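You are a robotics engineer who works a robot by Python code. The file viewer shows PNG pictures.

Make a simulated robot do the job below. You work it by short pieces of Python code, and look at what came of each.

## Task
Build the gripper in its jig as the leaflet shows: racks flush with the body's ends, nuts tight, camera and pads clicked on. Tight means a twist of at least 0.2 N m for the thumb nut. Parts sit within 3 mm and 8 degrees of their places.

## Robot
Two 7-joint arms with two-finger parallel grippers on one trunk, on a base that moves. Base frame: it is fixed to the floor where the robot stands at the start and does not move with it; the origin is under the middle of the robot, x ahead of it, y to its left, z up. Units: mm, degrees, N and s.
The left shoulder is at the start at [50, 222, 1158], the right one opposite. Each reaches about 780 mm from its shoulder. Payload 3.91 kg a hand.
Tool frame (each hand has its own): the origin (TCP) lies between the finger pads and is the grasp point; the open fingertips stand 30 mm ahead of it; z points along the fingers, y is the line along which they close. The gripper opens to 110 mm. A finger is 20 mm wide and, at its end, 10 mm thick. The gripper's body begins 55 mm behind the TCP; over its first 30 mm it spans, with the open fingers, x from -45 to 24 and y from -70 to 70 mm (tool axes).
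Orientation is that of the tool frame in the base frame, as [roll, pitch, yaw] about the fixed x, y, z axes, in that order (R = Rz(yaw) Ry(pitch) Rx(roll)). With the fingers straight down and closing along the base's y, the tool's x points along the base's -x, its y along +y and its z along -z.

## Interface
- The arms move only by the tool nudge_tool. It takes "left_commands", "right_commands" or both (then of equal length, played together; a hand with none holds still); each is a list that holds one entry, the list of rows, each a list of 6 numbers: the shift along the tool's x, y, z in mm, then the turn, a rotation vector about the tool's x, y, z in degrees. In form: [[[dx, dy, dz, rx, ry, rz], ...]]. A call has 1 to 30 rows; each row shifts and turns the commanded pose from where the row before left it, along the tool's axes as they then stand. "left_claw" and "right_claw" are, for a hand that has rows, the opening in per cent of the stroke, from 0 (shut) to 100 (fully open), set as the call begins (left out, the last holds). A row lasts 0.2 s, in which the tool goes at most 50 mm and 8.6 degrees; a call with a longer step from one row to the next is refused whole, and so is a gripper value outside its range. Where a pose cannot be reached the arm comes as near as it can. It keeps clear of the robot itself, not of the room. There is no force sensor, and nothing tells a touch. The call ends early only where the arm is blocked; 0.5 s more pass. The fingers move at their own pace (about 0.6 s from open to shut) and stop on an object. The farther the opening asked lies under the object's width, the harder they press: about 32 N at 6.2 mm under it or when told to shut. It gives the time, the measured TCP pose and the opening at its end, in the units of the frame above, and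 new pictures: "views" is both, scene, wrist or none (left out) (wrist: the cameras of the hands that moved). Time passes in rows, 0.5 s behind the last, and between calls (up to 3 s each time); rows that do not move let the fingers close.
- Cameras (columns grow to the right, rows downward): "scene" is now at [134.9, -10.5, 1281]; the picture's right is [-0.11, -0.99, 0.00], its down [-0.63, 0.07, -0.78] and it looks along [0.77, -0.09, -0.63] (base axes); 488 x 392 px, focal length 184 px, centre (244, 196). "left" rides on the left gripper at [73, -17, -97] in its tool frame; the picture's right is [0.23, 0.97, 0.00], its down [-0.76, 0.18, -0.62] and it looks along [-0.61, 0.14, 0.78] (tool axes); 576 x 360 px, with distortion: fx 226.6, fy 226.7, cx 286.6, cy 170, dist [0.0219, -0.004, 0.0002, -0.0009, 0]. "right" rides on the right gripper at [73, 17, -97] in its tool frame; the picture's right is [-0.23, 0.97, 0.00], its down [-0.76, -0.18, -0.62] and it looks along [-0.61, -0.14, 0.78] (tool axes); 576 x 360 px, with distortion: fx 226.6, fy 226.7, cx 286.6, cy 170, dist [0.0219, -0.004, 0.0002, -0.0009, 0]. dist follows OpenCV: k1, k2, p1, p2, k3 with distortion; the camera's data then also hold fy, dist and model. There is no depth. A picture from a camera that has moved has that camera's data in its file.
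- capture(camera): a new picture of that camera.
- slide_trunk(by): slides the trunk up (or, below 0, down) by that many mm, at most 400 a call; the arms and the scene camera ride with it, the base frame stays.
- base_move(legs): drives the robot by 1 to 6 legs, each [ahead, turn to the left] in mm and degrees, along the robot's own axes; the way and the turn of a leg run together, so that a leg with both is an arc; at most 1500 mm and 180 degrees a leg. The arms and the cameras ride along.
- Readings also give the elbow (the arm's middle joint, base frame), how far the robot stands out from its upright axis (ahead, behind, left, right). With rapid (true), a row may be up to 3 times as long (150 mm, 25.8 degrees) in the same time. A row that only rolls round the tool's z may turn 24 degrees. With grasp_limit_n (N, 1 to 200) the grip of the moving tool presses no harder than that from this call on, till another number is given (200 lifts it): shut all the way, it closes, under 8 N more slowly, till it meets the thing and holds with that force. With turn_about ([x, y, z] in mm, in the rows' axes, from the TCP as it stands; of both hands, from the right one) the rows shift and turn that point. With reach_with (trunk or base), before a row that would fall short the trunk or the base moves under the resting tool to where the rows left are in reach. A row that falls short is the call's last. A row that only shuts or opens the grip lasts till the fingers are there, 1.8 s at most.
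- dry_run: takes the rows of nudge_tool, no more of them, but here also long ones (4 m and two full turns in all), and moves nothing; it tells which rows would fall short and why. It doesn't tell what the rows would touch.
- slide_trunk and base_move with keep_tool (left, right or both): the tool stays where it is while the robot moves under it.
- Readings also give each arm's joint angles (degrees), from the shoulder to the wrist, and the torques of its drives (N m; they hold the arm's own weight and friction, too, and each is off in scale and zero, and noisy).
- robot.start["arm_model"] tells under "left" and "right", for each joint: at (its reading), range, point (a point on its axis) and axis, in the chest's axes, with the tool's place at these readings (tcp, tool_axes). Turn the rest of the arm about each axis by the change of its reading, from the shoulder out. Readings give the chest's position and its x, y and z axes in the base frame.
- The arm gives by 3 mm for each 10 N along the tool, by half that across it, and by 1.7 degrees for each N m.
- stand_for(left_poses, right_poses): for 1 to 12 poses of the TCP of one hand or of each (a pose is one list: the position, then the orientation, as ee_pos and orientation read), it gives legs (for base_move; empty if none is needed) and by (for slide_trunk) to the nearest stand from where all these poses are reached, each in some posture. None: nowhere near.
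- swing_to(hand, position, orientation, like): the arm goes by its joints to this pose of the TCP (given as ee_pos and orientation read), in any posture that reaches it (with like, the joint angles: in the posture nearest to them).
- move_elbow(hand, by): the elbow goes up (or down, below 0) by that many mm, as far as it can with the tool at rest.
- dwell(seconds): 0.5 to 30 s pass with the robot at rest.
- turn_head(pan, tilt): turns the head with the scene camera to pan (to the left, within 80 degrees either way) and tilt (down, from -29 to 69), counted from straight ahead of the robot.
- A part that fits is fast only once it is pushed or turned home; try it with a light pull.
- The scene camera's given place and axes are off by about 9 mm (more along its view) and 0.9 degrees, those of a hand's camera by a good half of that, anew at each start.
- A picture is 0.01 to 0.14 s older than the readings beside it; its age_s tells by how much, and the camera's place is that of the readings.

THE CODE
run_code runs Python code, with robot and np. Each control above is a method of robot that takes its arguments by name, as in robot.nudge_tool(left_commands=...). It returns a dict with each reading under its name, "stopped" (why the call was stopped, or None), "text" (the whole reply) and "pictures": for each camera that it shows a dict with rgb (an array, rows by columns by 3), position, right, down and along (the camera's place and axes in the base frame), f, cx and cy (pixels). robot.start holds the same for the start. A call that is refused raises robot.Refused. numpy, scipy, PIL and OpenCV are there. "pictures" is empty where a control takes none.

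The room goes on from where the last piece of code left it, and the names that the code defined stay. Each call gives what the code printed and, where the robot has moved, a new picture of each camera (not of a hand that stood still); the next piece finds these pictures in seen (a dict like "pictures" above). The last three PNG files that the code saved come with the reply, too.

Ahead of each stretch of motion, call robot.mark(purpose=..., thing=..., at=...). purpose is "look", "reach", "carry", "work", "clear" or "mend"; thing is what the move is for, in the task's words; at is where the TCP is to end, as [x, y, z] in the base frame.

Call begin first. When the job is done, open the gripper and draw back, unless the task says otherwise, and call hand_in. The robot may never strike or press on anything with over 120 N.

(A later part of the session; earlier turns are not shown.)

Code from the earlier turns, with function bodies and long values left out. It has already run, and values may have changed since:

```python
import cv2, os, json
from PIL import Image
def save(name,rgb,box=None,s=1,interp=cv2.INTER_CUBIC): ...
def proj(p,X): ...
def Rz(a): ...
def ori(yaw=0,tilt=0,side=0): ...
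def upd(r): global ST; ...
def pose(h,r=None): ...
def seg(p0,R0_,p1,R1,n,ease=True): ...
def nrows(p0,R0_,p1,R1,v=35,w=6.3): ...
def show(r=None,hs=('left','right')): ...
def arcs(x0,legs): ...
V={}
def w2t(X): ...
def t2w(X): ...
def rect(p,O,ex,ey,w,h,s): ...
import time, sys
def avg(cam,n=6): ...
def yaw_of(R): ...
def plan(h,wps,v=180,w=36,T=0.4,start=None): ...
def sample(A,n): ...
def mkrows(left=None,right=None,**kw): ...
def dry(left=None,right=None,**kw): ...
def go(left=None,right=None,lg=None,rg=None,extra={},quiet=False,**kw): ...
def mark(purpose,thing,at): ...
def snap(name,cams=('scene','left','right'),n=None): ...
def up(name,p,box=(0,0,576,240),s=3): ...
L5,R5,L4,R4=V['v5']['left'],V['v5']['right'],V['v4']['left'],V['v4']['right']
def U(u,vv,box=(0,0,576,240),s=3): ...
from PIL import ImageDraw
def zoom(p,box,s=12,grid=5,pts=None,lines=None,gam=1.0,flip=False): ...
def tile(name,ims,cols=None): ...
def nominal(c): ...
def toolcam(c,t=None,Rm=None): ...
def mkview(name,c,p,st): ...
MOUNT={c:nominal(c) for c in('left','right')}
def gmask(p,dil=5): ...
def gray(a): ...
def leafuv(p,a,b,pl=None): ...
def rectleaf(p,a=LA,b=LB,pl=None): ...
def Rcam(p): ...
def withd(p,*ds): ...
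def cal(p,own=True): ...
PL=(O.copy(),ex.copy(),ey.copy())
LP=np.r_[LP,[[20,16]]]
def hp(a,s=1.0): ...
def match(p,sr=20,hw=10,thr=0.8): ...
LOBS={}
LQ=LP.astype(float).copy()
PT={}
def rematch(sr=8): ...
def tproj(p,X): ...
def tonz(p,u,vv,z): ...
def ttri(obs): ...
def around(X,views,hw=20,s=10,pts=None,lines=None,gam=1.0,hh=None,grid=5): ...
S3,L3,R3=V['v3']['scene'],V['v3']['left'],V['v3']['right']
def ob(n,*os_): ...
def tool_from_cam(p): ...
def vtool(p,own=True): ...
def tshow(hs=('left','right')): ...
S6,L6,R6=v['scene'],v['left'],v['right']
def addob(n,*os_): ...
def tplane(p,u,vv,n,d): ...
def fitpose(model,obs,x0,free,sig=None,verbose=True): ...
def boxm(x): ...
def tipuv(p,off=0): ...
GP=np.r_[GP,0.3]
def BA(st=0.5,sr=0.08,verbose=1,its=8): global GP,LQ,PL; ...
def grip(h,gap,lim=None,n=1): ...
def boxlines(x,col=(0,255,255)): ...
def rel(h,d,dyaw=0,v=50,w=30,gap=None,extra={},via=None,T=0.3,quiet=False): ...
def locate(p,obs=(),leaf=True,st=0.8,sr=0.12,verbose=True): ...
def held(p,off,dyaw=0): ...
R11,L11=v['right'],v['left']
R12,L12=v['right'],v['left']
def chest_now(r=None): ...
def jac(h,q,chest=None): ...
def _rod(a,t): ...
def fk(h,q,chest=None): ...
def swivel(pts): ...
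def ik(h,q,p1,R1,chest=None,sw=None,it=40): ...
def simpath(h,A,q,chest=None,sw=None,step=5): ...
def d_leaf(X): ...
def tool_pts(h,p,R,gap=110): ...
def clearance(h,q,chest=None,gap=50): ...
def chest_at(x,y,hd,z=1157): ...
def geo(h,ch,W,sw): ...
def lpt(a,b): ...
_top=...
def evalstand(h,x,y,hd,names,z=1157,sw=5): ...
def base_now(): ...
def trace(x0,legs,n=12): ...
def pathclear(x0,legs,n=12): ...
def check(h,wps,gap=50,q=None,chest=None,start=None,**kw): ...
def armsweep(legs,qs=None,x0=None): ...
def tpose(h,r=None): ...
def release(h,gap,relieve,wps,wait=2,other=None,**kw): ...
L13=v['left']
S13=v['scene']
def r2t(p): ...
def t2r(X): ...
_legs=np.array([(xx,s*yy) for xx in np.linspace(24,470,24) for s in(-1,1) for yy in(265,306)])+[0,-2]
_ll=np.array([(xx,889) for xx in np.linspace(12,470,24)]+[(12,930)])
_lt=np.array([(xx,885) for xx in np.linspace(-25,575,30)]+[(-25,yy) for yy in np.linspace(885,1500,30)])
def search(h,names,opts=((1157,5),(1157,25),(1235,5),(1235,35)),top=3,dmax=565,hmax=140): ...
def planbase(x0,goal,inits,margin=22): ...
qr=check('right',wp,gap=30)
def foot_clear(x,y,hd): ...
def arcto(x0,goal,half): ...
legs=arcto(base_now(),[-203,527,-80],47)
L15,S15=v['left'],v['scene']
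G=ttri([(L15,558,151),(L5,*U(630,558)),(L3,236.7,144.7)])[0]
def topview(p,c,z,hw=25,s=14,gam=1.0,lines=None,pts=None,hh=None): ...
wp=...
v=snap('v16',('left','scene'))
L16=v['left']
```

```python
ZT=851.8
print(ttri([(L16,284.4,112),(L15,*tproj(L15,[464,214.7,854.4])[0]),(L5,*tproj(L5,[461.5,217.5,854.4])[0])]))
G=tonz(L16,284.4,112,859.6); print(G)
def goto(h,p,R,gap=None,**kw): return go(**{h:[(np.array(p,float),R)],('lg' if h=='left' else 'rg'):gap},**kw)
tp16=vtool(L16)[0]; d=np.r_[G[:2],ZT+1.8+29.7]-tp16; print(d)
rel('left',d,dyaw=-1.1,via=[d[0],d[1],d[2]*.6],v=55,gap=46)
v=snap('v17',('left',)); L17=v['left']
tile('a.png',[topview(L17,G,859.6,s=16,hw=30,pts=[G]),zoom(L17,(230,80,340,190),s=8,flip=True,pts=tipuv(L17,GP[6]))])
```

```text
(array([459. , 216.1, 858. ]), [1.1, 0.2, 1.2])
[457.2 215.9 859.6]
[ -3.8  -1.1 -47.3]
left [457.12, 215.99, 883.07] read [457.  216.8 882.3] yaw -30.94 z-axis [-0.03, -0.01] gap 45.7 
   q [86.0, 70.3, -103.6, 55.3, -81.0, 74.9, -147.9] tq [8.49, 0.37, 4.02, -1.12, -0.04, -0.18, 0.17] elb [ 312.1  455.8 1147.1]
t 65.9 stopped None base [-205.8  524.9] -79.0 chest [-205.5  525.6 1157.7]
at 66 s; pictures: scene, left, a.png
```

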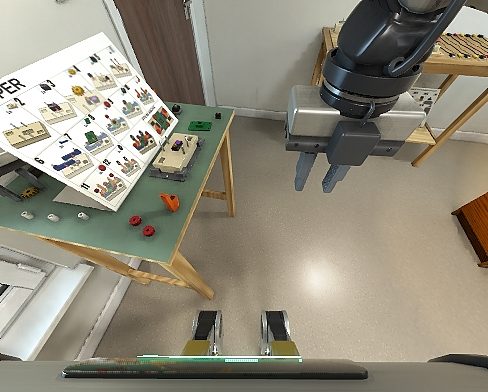

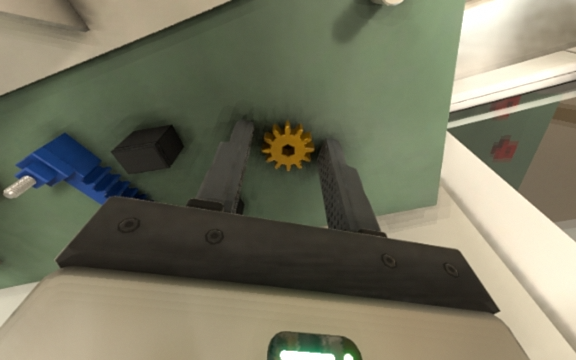

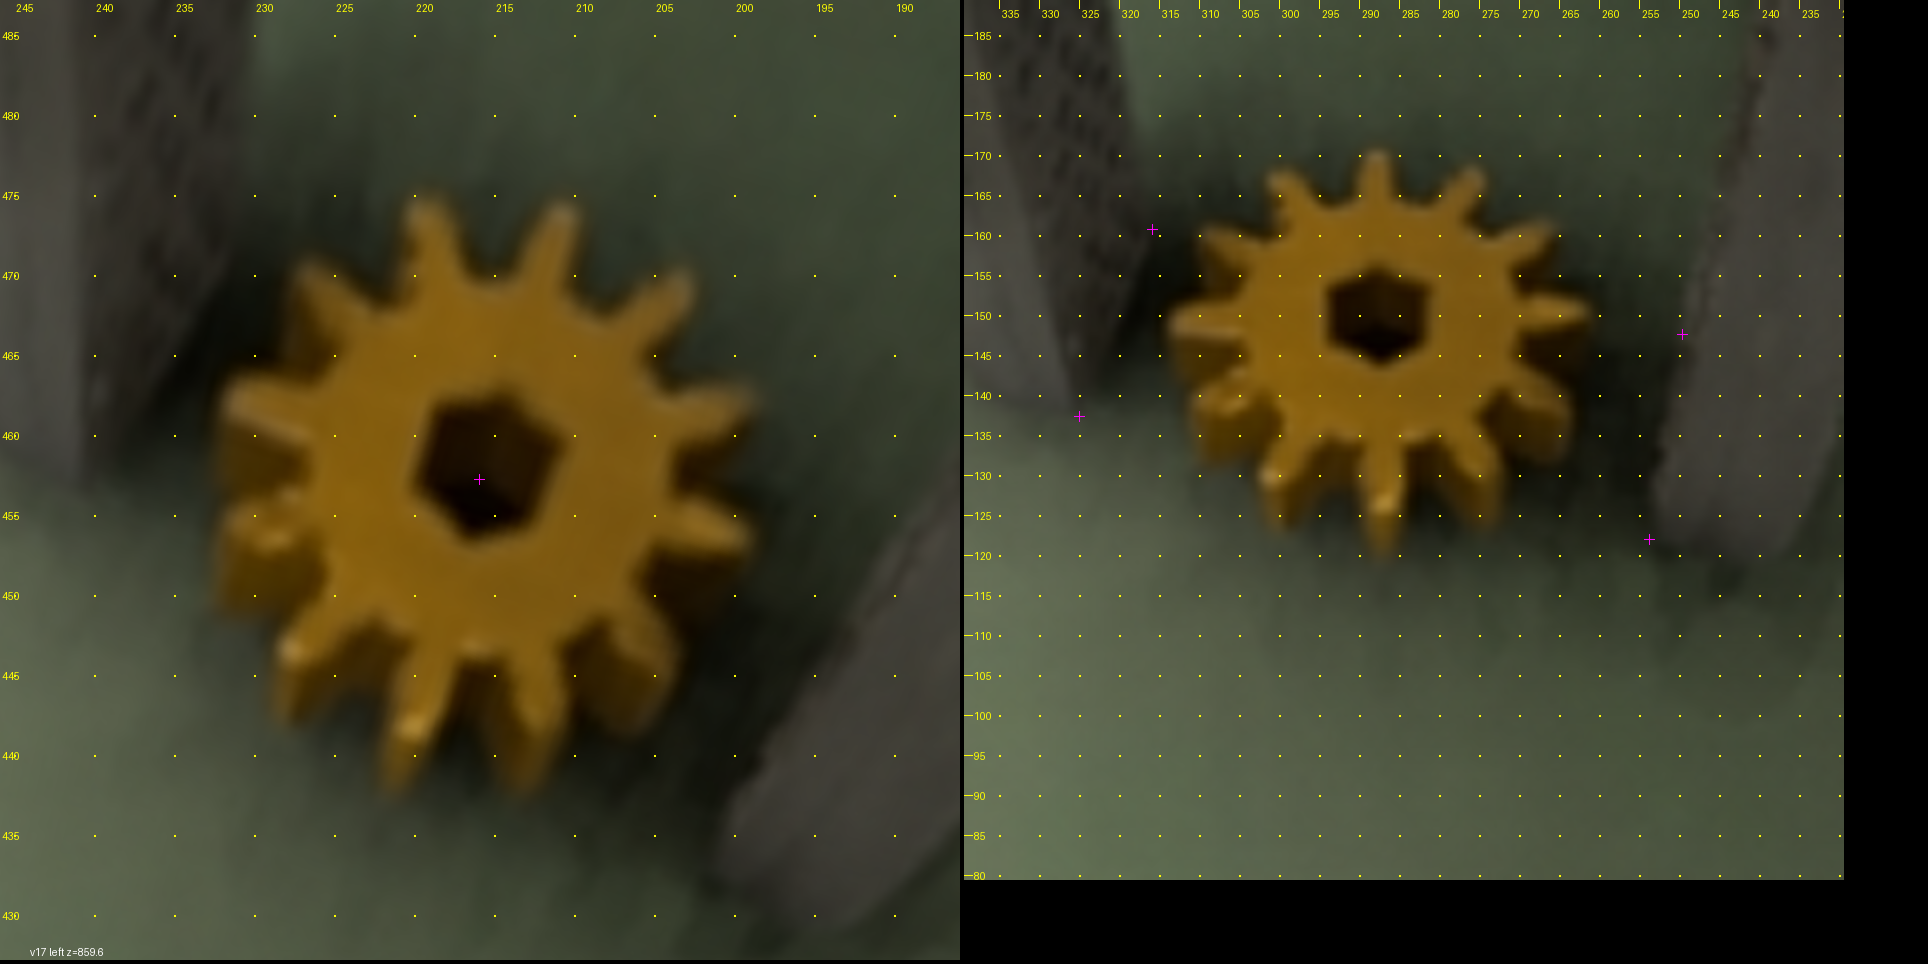

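```python
grip('left',0)
v=snap('v18',('left',)); L18=v['left']
def toolview(p,zt,c=(0,0),hw=25,s=16,gam=1.0,lines=None,pts=None,hh=None):
    """rectified view of the plane tool-z=zt; up = tool -x, left = tool +y (as the table looks at yaw 0)"""
    hh=hh or hw; tc=toolcam(p['cam'],*MOUNT[p['cam']])
    ys=c[1]+hw-(np.arange(2*hw*s)+.5)/s; xs=c[0]-hh+(np.arange(2*hh*s)+.5)/s
    Y,X=np.meshgrid(ys,xs); uv=proj(tc,np.c_[X.ravel(),Y.ravel(),np.full(X.size,zt)]).reshape(X.shape+(2,)).astype(np.float32)
    a=cv2.remap(p['rgb'].astype(np.float32)/255,uv[...,0],uv[...,1],cv2.INTER_CUBIC); im=Image.fromarray((np.clip(a,0,1)**gam*255).astype(np.uint8)); d=ImageDraw.Draw(im)
    f=lambda x,y:((c[1]+hw-y)*s-.5,(x-c[0]+hh)*s-.5)
    for y in range(int(np.ceil((c[1]-hw)/5))*5,int(c[1]+hw)+1,5):
        d.text((f(0,y)[0]+2,2),str(y),fill=(255,255,0))
        for x in range(int(np.ceil((c[0]-hh)/5))*5,int(c[0]+hh)+1,5):
            a_,b_=f(x,y); d.point([(a_,b_),(a_+1,b_),(a_,b_+1),(a_+1,b_+1)],fill=(255,255,0))
    for x in range(int(np.ceil((c[0]-hh)/5))*5,int(c[0]+hh)+1,5): d.text((2,f(x,0)[1]-5),str(x),fill=(255,255,0))
    o=tc['position']
    def on(q):
        q=np.array(q,float); return f(*q[:2]) if len(q)==2 else f(*(o+(q-o)*(zt-o[2])/(q[2]-o[2]))[:2])
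    for ln,col in (lines or []): d.line([on(q) for q in ln],fill=col)
    for q in (pts if pts is not None else []):
        a_,b_=on(q); d.line([(a_-5,b_),(a_+5,b_)],fill=(255,0,255)); d.line([(a_,b_-5),(a_,b_+5)],fill=(255,0,255))
    d.text((30,im.height-14),'%s %s tool z=%.1f'%(p['name'],p['cam'],zt),fill=(255,255,255)); return im
def circ(c,r,n=48,a0=0): 
    t=np.radians(a0+np.arange(n+1)*360/n); return [np.r_[c[0]+r*np.cos(a),c[1]+r*np.sin(a),c[2:]] for a in t]
print(vtool(L18)[0])
tile('a.png',[toolview(L18,21.6,s=20,gam=.7,lines=[(circ([0,0],17.2),(0,255,255)),(circ([0,0],4.9,6,15),(0,255,255))])])
```

```text
left [457.19, 215.85, 883.56] read [457.3 215.8 883.9] yaw -30.92 z-axis [-0.11, -0.09] gap 32.5 
   q [86.1, 70.3, -103.6, 55.4, -81.1, 75.0, -147.9] tq [8.29, 0.67, 4.14, -1.27, -0.08, -0.11, 0.15] elb [ 312.1  455.8 1147.1]
t 66.9 stopped None base [-205.8  524.9] -79.0 chest [-205.5  525.6 1157.7]
[456.4 216.2 883. ]
at 67 s; pictures: scene, left, a.png
```

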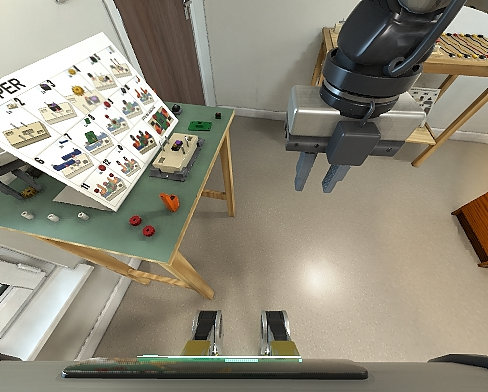

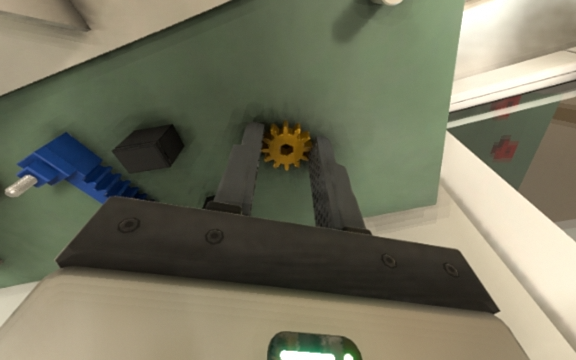

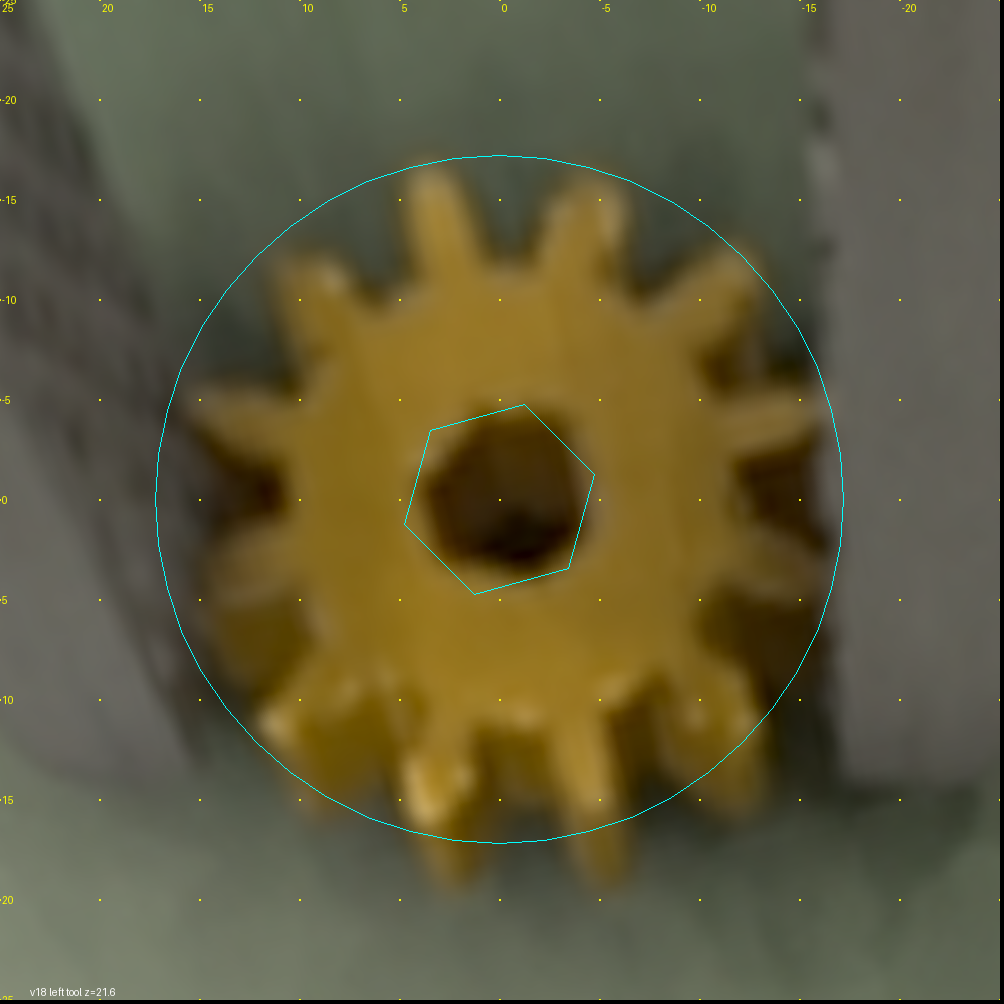

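```python
v=snap('v18',('left',),n=6); L18=v['left']
tile('a.png',[zoom(L17,(272,135,302,165),s=22,flip=True,gam=.7),zoom(L18,(271,135,301,165),s=22,flip=True,gam=.7)])
```

```text
at 67 s; pictures: a.png
```

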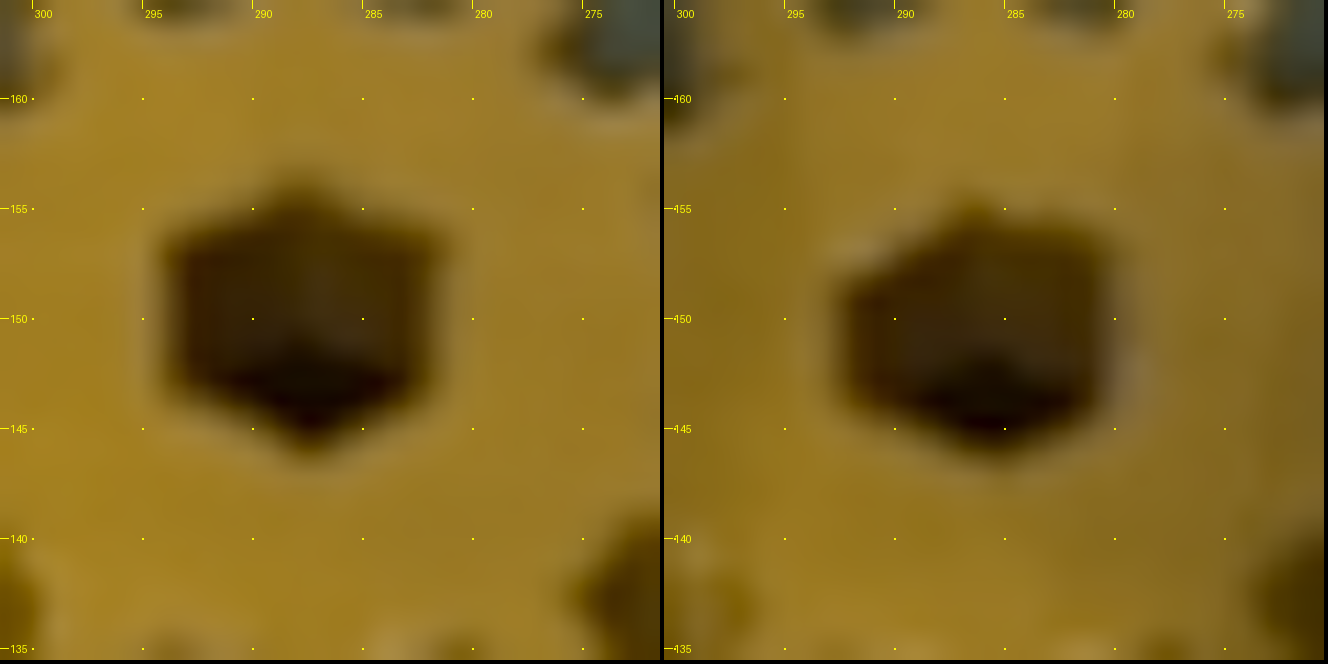

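```python
print(ttri([(R12,288.6,136.2),(L13,73.6,92.6),(S13,241.6,224.6)]), ttri([(R11,288.6,136.2),(V['v11']['left'],62,98.5)]))
offg=np.array([-0.4,-0.45,21.8]); Rg=ori(14.6,0)
p,R=tpose('left')
wp=[(p+[0,0,75],R,110),([400,325,1000],ori(-30,0)),([230,335,1010],ori(-25,0)),([110,220,1010],ori(-10,0)),([104.5,-4,1000],Rg)]
check('left',wp,gap=33); dry(left=wp)
mark('carry','the gear',[104.5,-4,925])
go(left=wp)
v=snap('v19',('left','scene')); L19=v['left']; locate(L19)
up('a.png',L19); tile('b.png',[topview(L19,[104.5,-4],902,s=16,hw=25),zoom(L19,(235,40,335,140),s=8,flip=True)])
```

```text
(array([105.1,  -4.7, 901.8]), [0.2, 0.1, 0.3]) (array([105.9,  -4.1, 918.7]), [0.7, 0.7])
left ik err 0.1 0.0 clear arm/tool/wall [58.4 25.4 40.1] joint margins [64. 45. 43. 13. 73. 15. 24.] end q [ 97.  26. -98.  59. -82.  90. -55.] elbow [ 187.3  272.6 1189.3]
rows 25 every row is in reach
left [103.04, -4.77, 999.4] read [ 102.8   -5.1 1000.3] yaw 14.41 z-axis [0.06, 0.03] gap 32.5 
   q [96.7, 26.0, -97.4, 57.9, -82.7, 89.6, -55.1] tq [15.01, -0.48, 4.86, -0.3, -0.2, -0.11, 0.16] elb [ 184.5  273.3 1190.2]
t 72.3 stopped None base [-205.8  524.9] -79.0 chest [-206.2  526.5 1159.1]
('v19', 'left') n 7 corr [-0.1  0.8 -0.5] [0.01, 0.1, 0.01] rms 0.07 pts [] tool [102.47, -4.05, 999.76]
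at 72 s; pictures: scene, left, a.png, b.png
```

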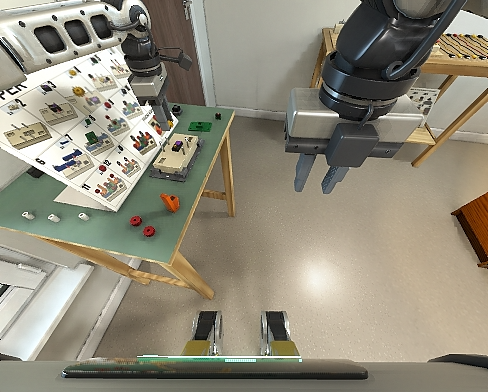

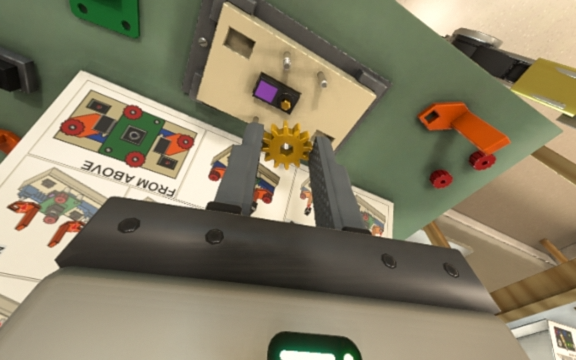

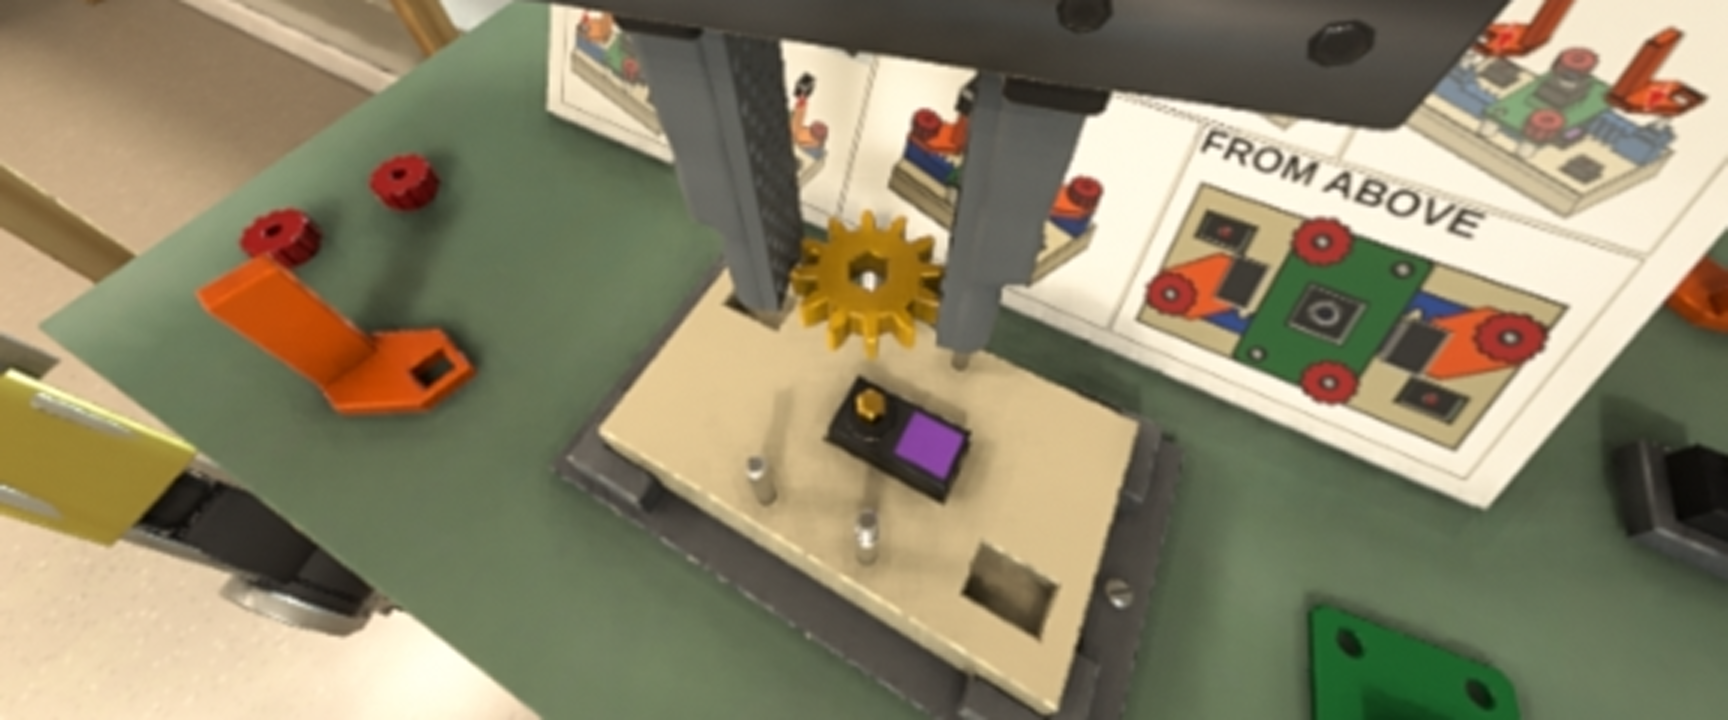

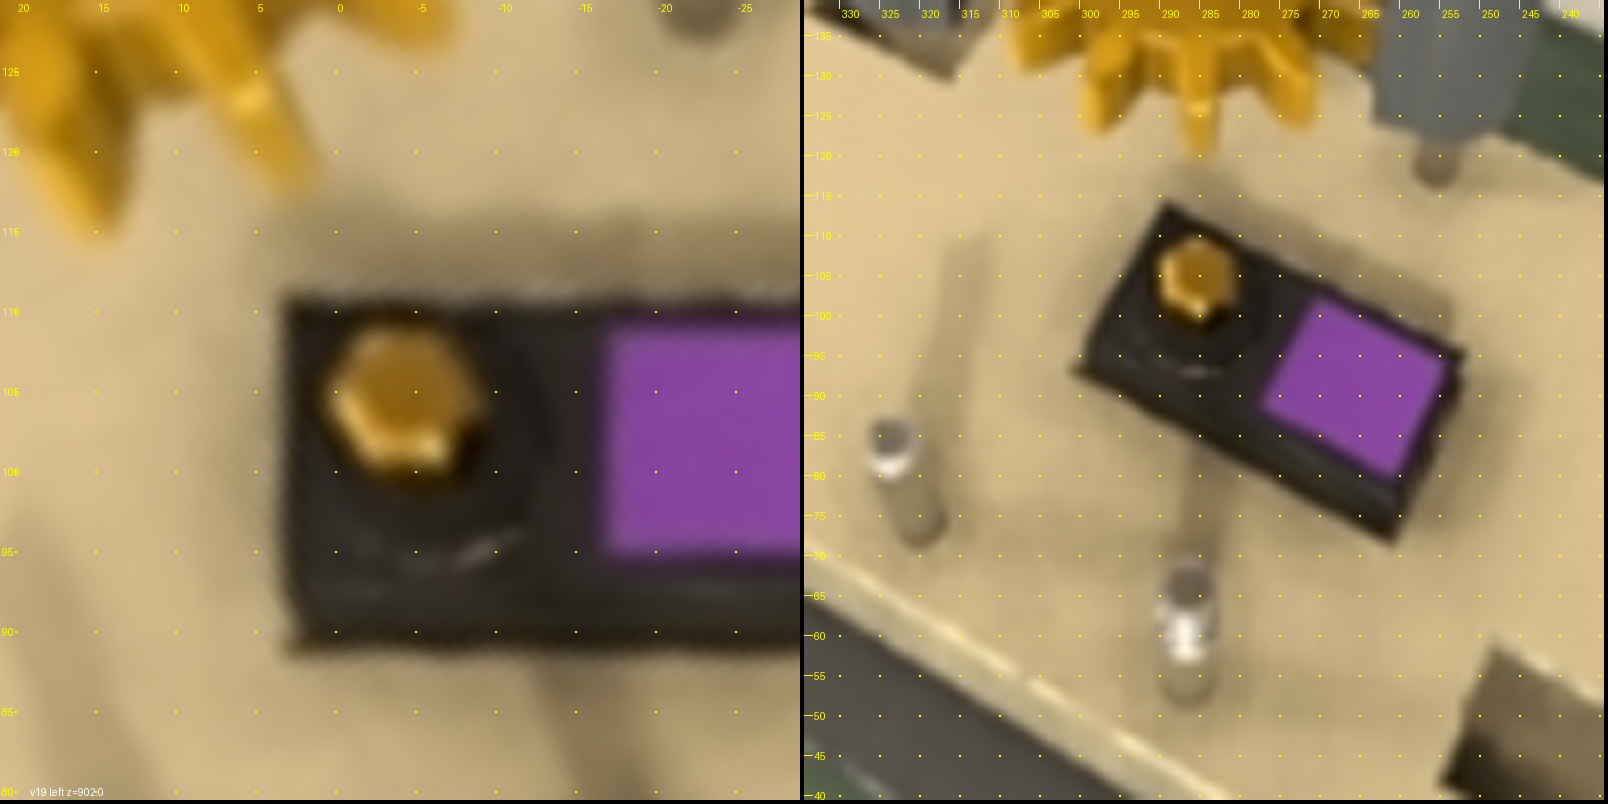

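```python
MS=2.0; MA,MB=np.meshgrid(np.arange(0,434,1/MS),np.arange(0,312,1/MS))
def other_hand_mask(p):
    H,W=p['rgb'].shape[:2]; m=np.zeros((H,W),np.uint8); q_=cal(p); st=p['st']
    for h in('left','right'):
        if h==p['cam']: continue
        tp,R,pts,_=fk(h,st[h+'_joint angles'],chest_now(st)); X,r=tool_pts(h,tp,R,st[h+'_finger_gap']); t=np.linspace(0,1,12)[:,None]
        X=np.r_[X,pts[1]+(pts[3]-pts[1])*t,pts[3]+(pts[5]-pts[3])*t,pts[5]+(tp-pts[5])*t[:8]*1.0,[tp+R@[0,0,45]]]; r=np.r_[r+14,[65]*12,[55]*12,[60]*8,[30]]
        for x,rr in zip(t2w(X),r):
            dep=(x-q_['position'])@q_['along']
            if dep<30: continue
            c=(x-q_['position']); 
            if np.hypot(c@q_['right'],c@q_['down'])>1.9*dep+rr: continue
            u,vv=proj(q_,x)[0]; cv2.circle(m,(int(np.clip(u,-3000,3000)),int(np.clip(vv,-3000,3000))),int(q_['f']*rr/dep*np.linalg.norm(c)/dep),1,-1)
    return m
def rectm(p,a=MA,b=MB,extra=None):
    q=cal(p); uv=leafuv(q,a,b,PL).astype(np.float32); H,W=p['rgb'].shape[:2]; m=gmask(p,3)|other_hand_mask(p)
    if p['cam']!='scene' and p['gap']<70:
        cv2.fillConvexPoly(m,cv2.convexHull(np.round(proj(toolcam(p['cam'],*MOUNT[p['cam']]),[[x,y*(p['gap']/2+2),z] for x in(-22,22) for y in(-1,1) for z in(0,45)])).astype(np.int32)),1)
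    im=cv2.remap(p['rgb'].astype(np.float32),uv[...,0],uv[...,1],cv2.INTER_CUBIC)
    ok=(cv2.remap(1-m,uv[...,0],uv[...,1],cv2.INTER_NEAREST)>0)&(uv[...,0]>1)&(uv[...,1]>1)&(uv[...,0]<W-2)&(uv[...,1]<H-2)&(a>9)&(a<425)&(b>8)&(b<304)
    gu=np.stack(np.gradient(uv[...,0]),-1); gv=np.stack(np.gradient(uv[...,1]),-1); J=np.stack([gu,gv],-2)[::4,::4]
    res=cv2.resize(np.linalg.svd(J,compute_uv=False)[...,1].astype(np.float32),a.shape[::-1])/abs(a[0,1]-a[0,0])*{'left':1,'right':.72,'scene':1.1}[p['cam']]
    return im,ok,res
def whiten(im,ok):
    x=np.where(ok[...,None],im,0).astype(np.float32); sm=cv2.resize(x,None,fx=.25,fy=.25,interpolation=cv2.INTER_AREA)
    w=cv2.dilate(sm,np.ones((27,27),np.uint8)); k=(w.sum(2)>0).astype(np.float32)
    w=cv2.GaussianBlur(w,(0,0),8)/(cv2.GaussianBlur(k,(0,0),8)[...,None]+1e-6); return im/np.maximum(cv2.resize(w,im.shape[1::-1]),40)
def build_mosaic(keys):
    global MOS,MRES,LP,LQ
    acc=0;ws=0;MRES=0
    for k in keys:
        im,ok,res=rectm(V[k[0]][k[1]]); 
        if ok.mean()<.01: continue
        f=np.clip(cv2.distanceTransform(ok.astype(np.uint8),cv2.DIST_L2,3)/12,0,1); w=f**2*np.minimum(res,1.6)**5
        acc=acc+whiten(im,ok)*w[...,None]; ws=ws+w; MRES=MRES+w*res
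    MOS=(acc/(ws[...,None]+1e-9)).astype(np.float32); MOS[ws<1e-7]=1; MRES=MRES/(ws+1e-9)
    g=cv2.GaussianBlur(MOS.mean(2),(0,0),1.8); m=((MA>17)&(MA<417)&(MB>16)&(MB<297)).astype(np.uint8)
    lo=cv2.goodFeaturesToTrack(g,230,0.006,13,mask=m*(MB>205).astype(np.uint8),blockSize=11)[:,0]; hi=cv2.goodFeaturesToTrack(g,200,0.02,20,mask=m*(MB<=205).astype(np.uint8),blockSize=13)[:,0]
    LP=np.round(np.r_[lo,hi])/MS; LQ=LP.copy(); print('mosaic points',len(lo),len(hi))
def match(p,sr=4,hw=7,thr=0.85):
    im,ok,res=rectm(p)
    if ok.mean()<.004: return {}
    A=whiten(im,ok).astype(np.float32); A=cv2.GaussianBlur(A,(0,0),1.0); q=cal(p); out={}; s=int(sr*MS); Bc={}
    for k,(a_,b_) in enumerate(LP):
        x,y=int(a_*MS),int(b_*MS); r_=res[y,x]
        if not ok[y,x] or r_<.2: continue
        h_=int(MS*(hw if r_>.6 else 10)); sg=round(float(np.sqrt(1+max(0,(0.62*MS/r_)**2-(0.62*MS/max(MRES[y,x],.3))**2)))*2)/2
        if sg not in Bc: Bc[sg]=cv2.GaussianBlur(MOS,(0,0),sg)
        if min(x,y)<h_+s or x+h_+s>=A.shape[1] or y+h_+s>=A.shape[0] or ok[y-h_:y+h_+1,x-h_:x+h_+1].mean()<.985: continue
        C=cv2.matchTemplate(A[y-h_-s:y+h_+s+1,x-h_-s:x+h_+s+1],Bc[sg][y-h_:y+h_+1,x-h_:x+h_+1],cv2.TM_CCOEFF_NORMED); j,i=np.unravel_index(C.argmax(),C.shape)
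        if C[j,i]<thr or min(i,j)==0 or max(i,j)==2*s: continue
        gx=(C[j,i+1]-C[j,i-1])/2; gy=(C[j+1,i]-C[j-1,i])/2; o_=(C[j+1,i+1]+C[j-1,i-1]-C[j+1,i-1]-C[j-1,i+1])/4; Hs=np.array([[C[j,i+1]-2*C[j,i]+C[j,i-1],o_],[o_,C[j+1,i]-2*C[j,i]+C[j-1,i]]])
        ev=np.linalg.eigvalsh(Hs)
        if ev.max()>-0.002 or ev.max()/ev.min()<.12: continue
        d=-np.linalg.solve(Hs,[gx,gy])
        if abs(d).max()<=1: out[k]=np.array([x+i-s+d[0],y+j-s+d[1]])/MS
    if len(out)<4: return {}
    ks=list(out); src=LP[ks].astype(np.float32); dst=np.array([out[k] for k in ks],np.float32)
    Hm,inl=cv2.estimateAffine2D(src,dst,method=cv2.RANSAC,ransacReprojThreshold=0.9)
    if Hm is None: return {}
    return {k:leafuv(q,dst[i:i+1,0].astype(float),dst[i:i+1,1].astype(float),PL)[0] for i,k in enumerate(ks) if inl[i,0]}
LOBS['v19','left']=LOBS.get(('v19','left'),{}); BA(verbose=0)
keys=[k for k in LOBS if len(LOBS[k])>=5 and k[0] not in('v0','v2') and (k[1]!='scene' or k[0] in('v3','v4','v5'))]
t0=time.time()
for it in range(2):
    build_mosaic(keys)
    for nm in V:
        for c in V[nm]:
            if c=='scene' and nm not in('v0','v2','v3','v13','v15','v16'): LOBS[nm,c]={}; continue
            o=match(V[nm][c]); LOBS[nm,c]=o if len(o)>=6 else {}
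    print({k:len(o) for k,o in LOBS.items() if o}); BA(verbose=it); print(time.time()-t0)
Image.fromarray((np.clip(cv2.resize(MOS,None,fx=2,fy=2,interpolation=cv2.INTER_CUBIC),0,1)*255).astype(np.uint8)).save('a.png')
```

```text
mosaic points 207 199
{('v3', 'scene'): 330, ('v3', 'left'): 116, ('v3', 'right'): 88, ('v4', 'left'): 123, ('v4', 'right'): 78, ('v5', 'right'): 18, ('v0', 'scene'): 127, ('v0', 'left'): 40, ('v2', 'scene'): 161, ('v6', 'left'): 86, ('v6', 'right'): 23, ('v9', 'left'): 57, ('v9', 'right'): 83, ('v10', 'right'): 55, ('v11', 'right'): 44, ('v12', 'right'): 39, ('v13', 'left'): 86, ('v13', 'right'): 118, ('v13', 'scene'): 222, ('v15', 'scene'): 28, ('v19', 'left'): 77, ('v10', 'left'): 55, ('v11', 'left'): 56, ('v12', 'left'): 56, ('v14', 'right'): 31, ('v15', 'left'): 24, ('v16', 'scene'): 270}
23.90874743461609
mosaic points 209 200
{('v3', 'scene'): 315, ('v3', 'left'): 117, ('v3', 'right'): 91, ('v4', 'left'): 124, ('v4', 'right'): 79, ('v5', 'right'): 20, ('v0', 'scene'): 154, ('v0', 'left'): 45, ('v2', 'scene'): 162, ('v6', 'left'): 88, ('v6', 'right'): 23, ('v9', 'left'): 59, ('v9', 'right'): 85, ('v10', 'right'): 55, ('v11', 'right'): 44, ('v12', 'right'): 39, ('v13', 'left'): 88, ('v13', 'right'): 119, ('v13', 'scene'): 224, ('v15', 'scene'): 35, ('v19', 'left'): 77, ('v10', 'left'): 59, ('v11', 'left'): 59, ('v12', 'left'): 59, ('v14', 'right'): 36, ('v15', 'left'): 23, ('v16', 'scene'): 220}
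scene [10.64 -9.33 -5.84  0.47 -0.18 -0.16] +- [0.54 0.65 0.68 0.06 0.06 0.05]
left [-0.09 -1.05 -4.98  0.43  0.14 -0.26] +- [0.14 0.44 0.57 0.05 0.04 0.04]
right [-4.05  0.33 -1.22 -0.32  0.63 -0.96] +- [0.11 0.43 0.57 0.05 0.04 0.04]
GP [  9.7   29.71  23.47  25.03  45.58 -64.15   0.63] mounts [  76.8   -18.28 -100.24] [ 74.41  13.47 -98.16] chi2 577.2000145320108
('v0', 'left') world [-0.01  0.27  0.21] [-0.04  0.07  0.09] 45 rms 0.06
('v10', 'left') world [-0.91  0.18 -0.19] [ 0.09  0.   -0.02] 59 rms 0.03
('v10', 'right') world [-0.07 -0.81 -0.65] [-0.02 -0.04  0.03] 55 rms 0.04
('v11', 'left') world [-0.93  0.18 -0.21] [ 0.09  0.   -0.01] 59 rms 0.03
('v11', 'right') world [ 0.5  -0.94  1.21] [-0.01  0.    0.06] 44 rms 0.05
('v12', 'left') world [0.58 0.18 0.5 ] [-0.1   0.02 -0.05] 59 rms 0.03
('v12', 'right') world [ 0.87 -0.44 -0.28] [-0.01  0.04  0.  ] 39 rms 0.04
('v13', 'left') world [0.54 0.44 0.65] [-0.1  -0.03 -0.07] 88 rms 0.04
('v13', 'right') world [ 0.83 -0.11 -0.44] [ 0.03 -0.   -0.01] 119 rms 0.10
('v14', 'right') world [ 0.86 -0.25 -0.31] [-0.02  0.06 -0.05] 36 rms 0.12
('v15', 'left') world [ 0.47 -0.23 -0.19] [-0.01  0.04  0.01] 23 rms 0.06
('v19', 'left') world [ 0.02  0.71 -0.5 ] [-0.04  0.1   0.03] 77 rms 0.06
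('v3', 'left') world [ 0.34 -0.88  0.47] [-0.05 -0.06 -0.08] 117 rms 0.05
('v3', 'right') world [ 0.33 -0.31 -0.17] [-0.03  0.01 -0.02] 91 rms 0.07
('v4', 'left') world [-1.12  0.14  0.26] [ 0.02 -0.05  0.03] 124 rms 0.06
('v4', 'right') world [0.09 1.14 0.04] [ 0.05  0.01 -0.01] 79 rms 0.09
('v5', 'right') world [-0.96 -0.2   0.14] [ 0.07  0.08 -0.05] 20 rms 0.08
('v6', 'left') world [ 0.34 -0.15 -0.53] [0.   0.02 0.02] 88 rms 0.05
('v6', 'right') world [ 0.32 -0.03  0.22] [-0.02 -0.01  0.07] 23 rms 0.05
('v9', 'left') world [-1.05  0.29  0.04] [ 0.1  -0.02  0.  ] 59 rms 0.03
('v9', 'right') world [-0.27 -0.24 -0.19] [-0.03 -0.04  0.06] 85 rms 0.08
leaf O [ 336.65  233.43 1120.83] [ 0.01 -1.   -0.  ] [-0.5  -0.   -0.87] bodyBR [146.26 -80.48 885.63]
54.58228039741516
at 72 s; pictures: a.png
```

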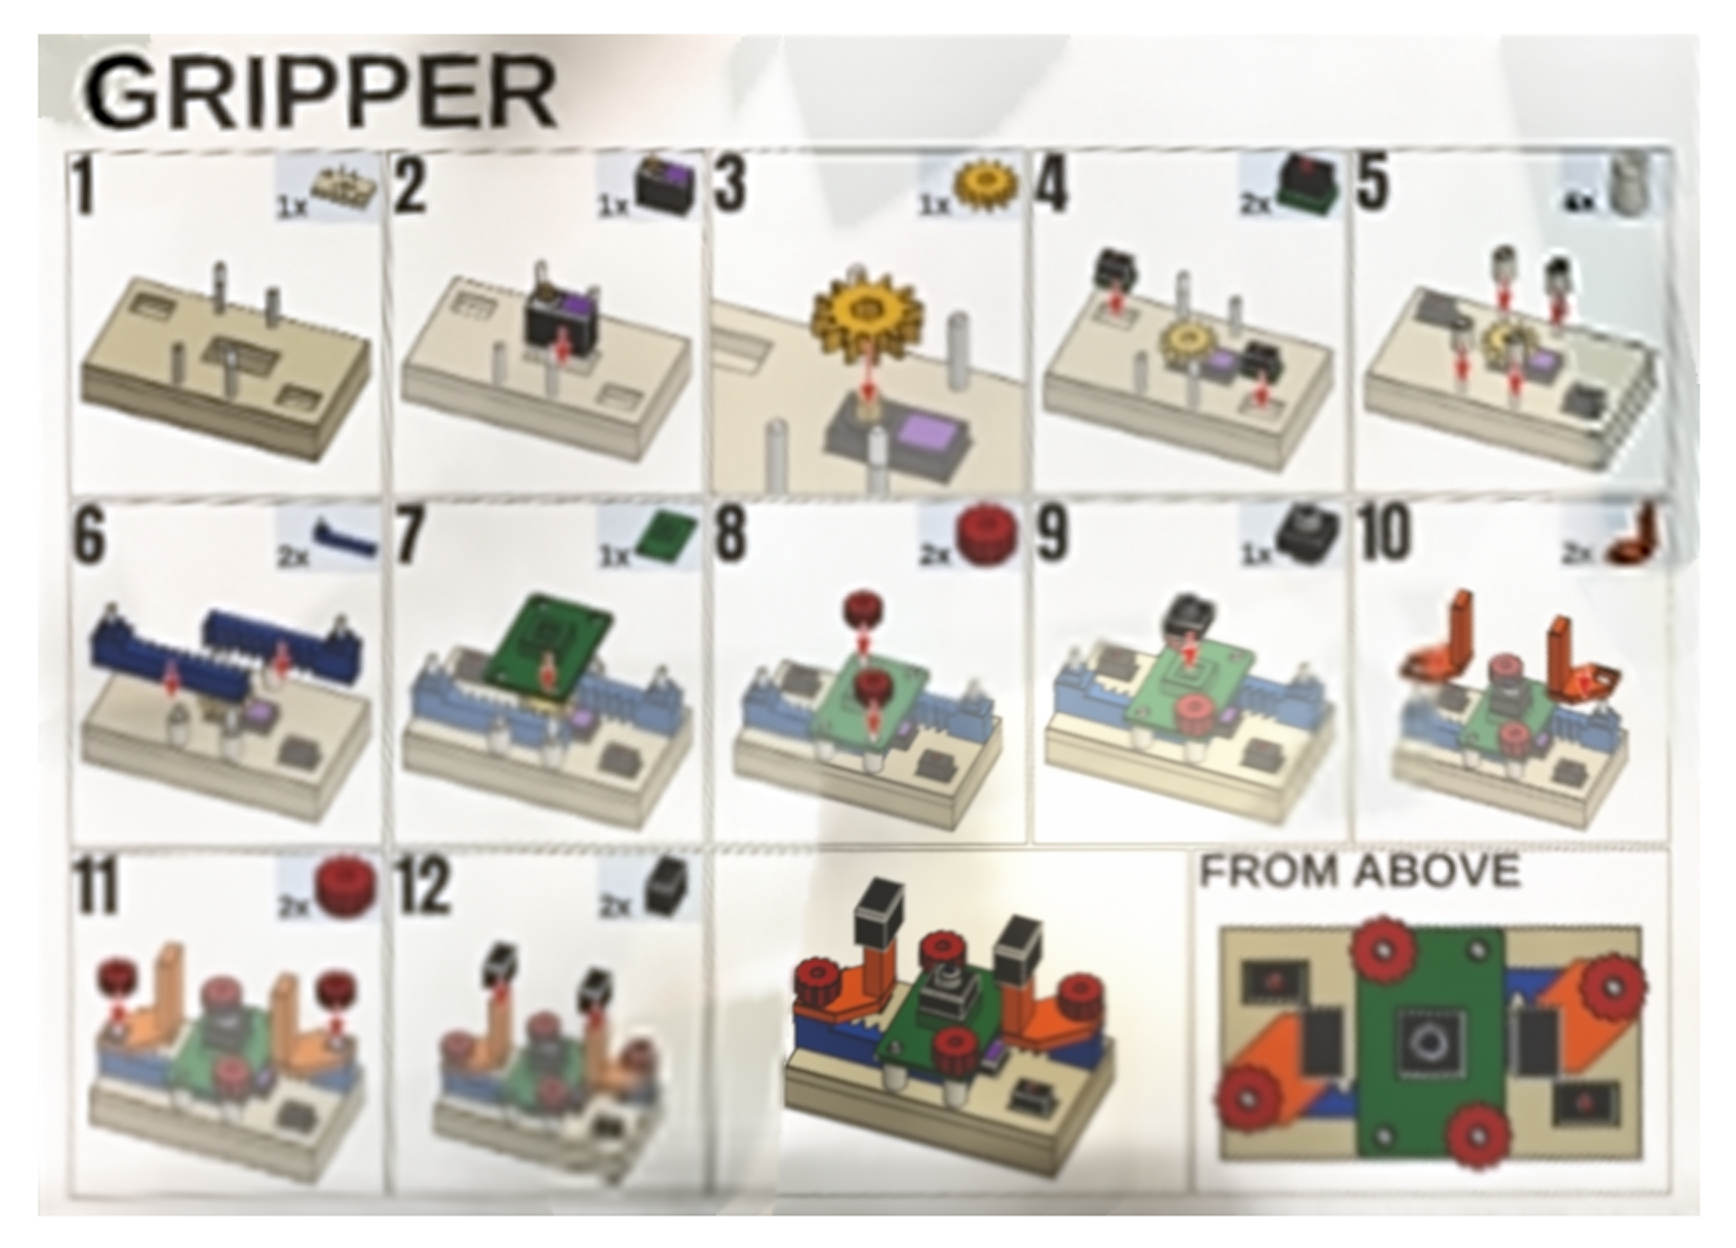

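```python
tile('a.png',[zoom(L19,(190,-2,270,108),s=9,flip=True,pts=proj(cal(L19),[PT[n] for n in PT])),zoom(L19,(300,70,400,160),s=9,flip=True,pts=proj(cal(L19),[PT[n] for n in PT]))])
tile('b.png',[topview(L19,[104.5,-4],885.5,s=9,hw=90,hh=52),topview(L6,[104.5,-4],885.5,s=9,hw=90,hh=52)],1)
```

```text
at 72 s; pictures: a.png, b.png
```

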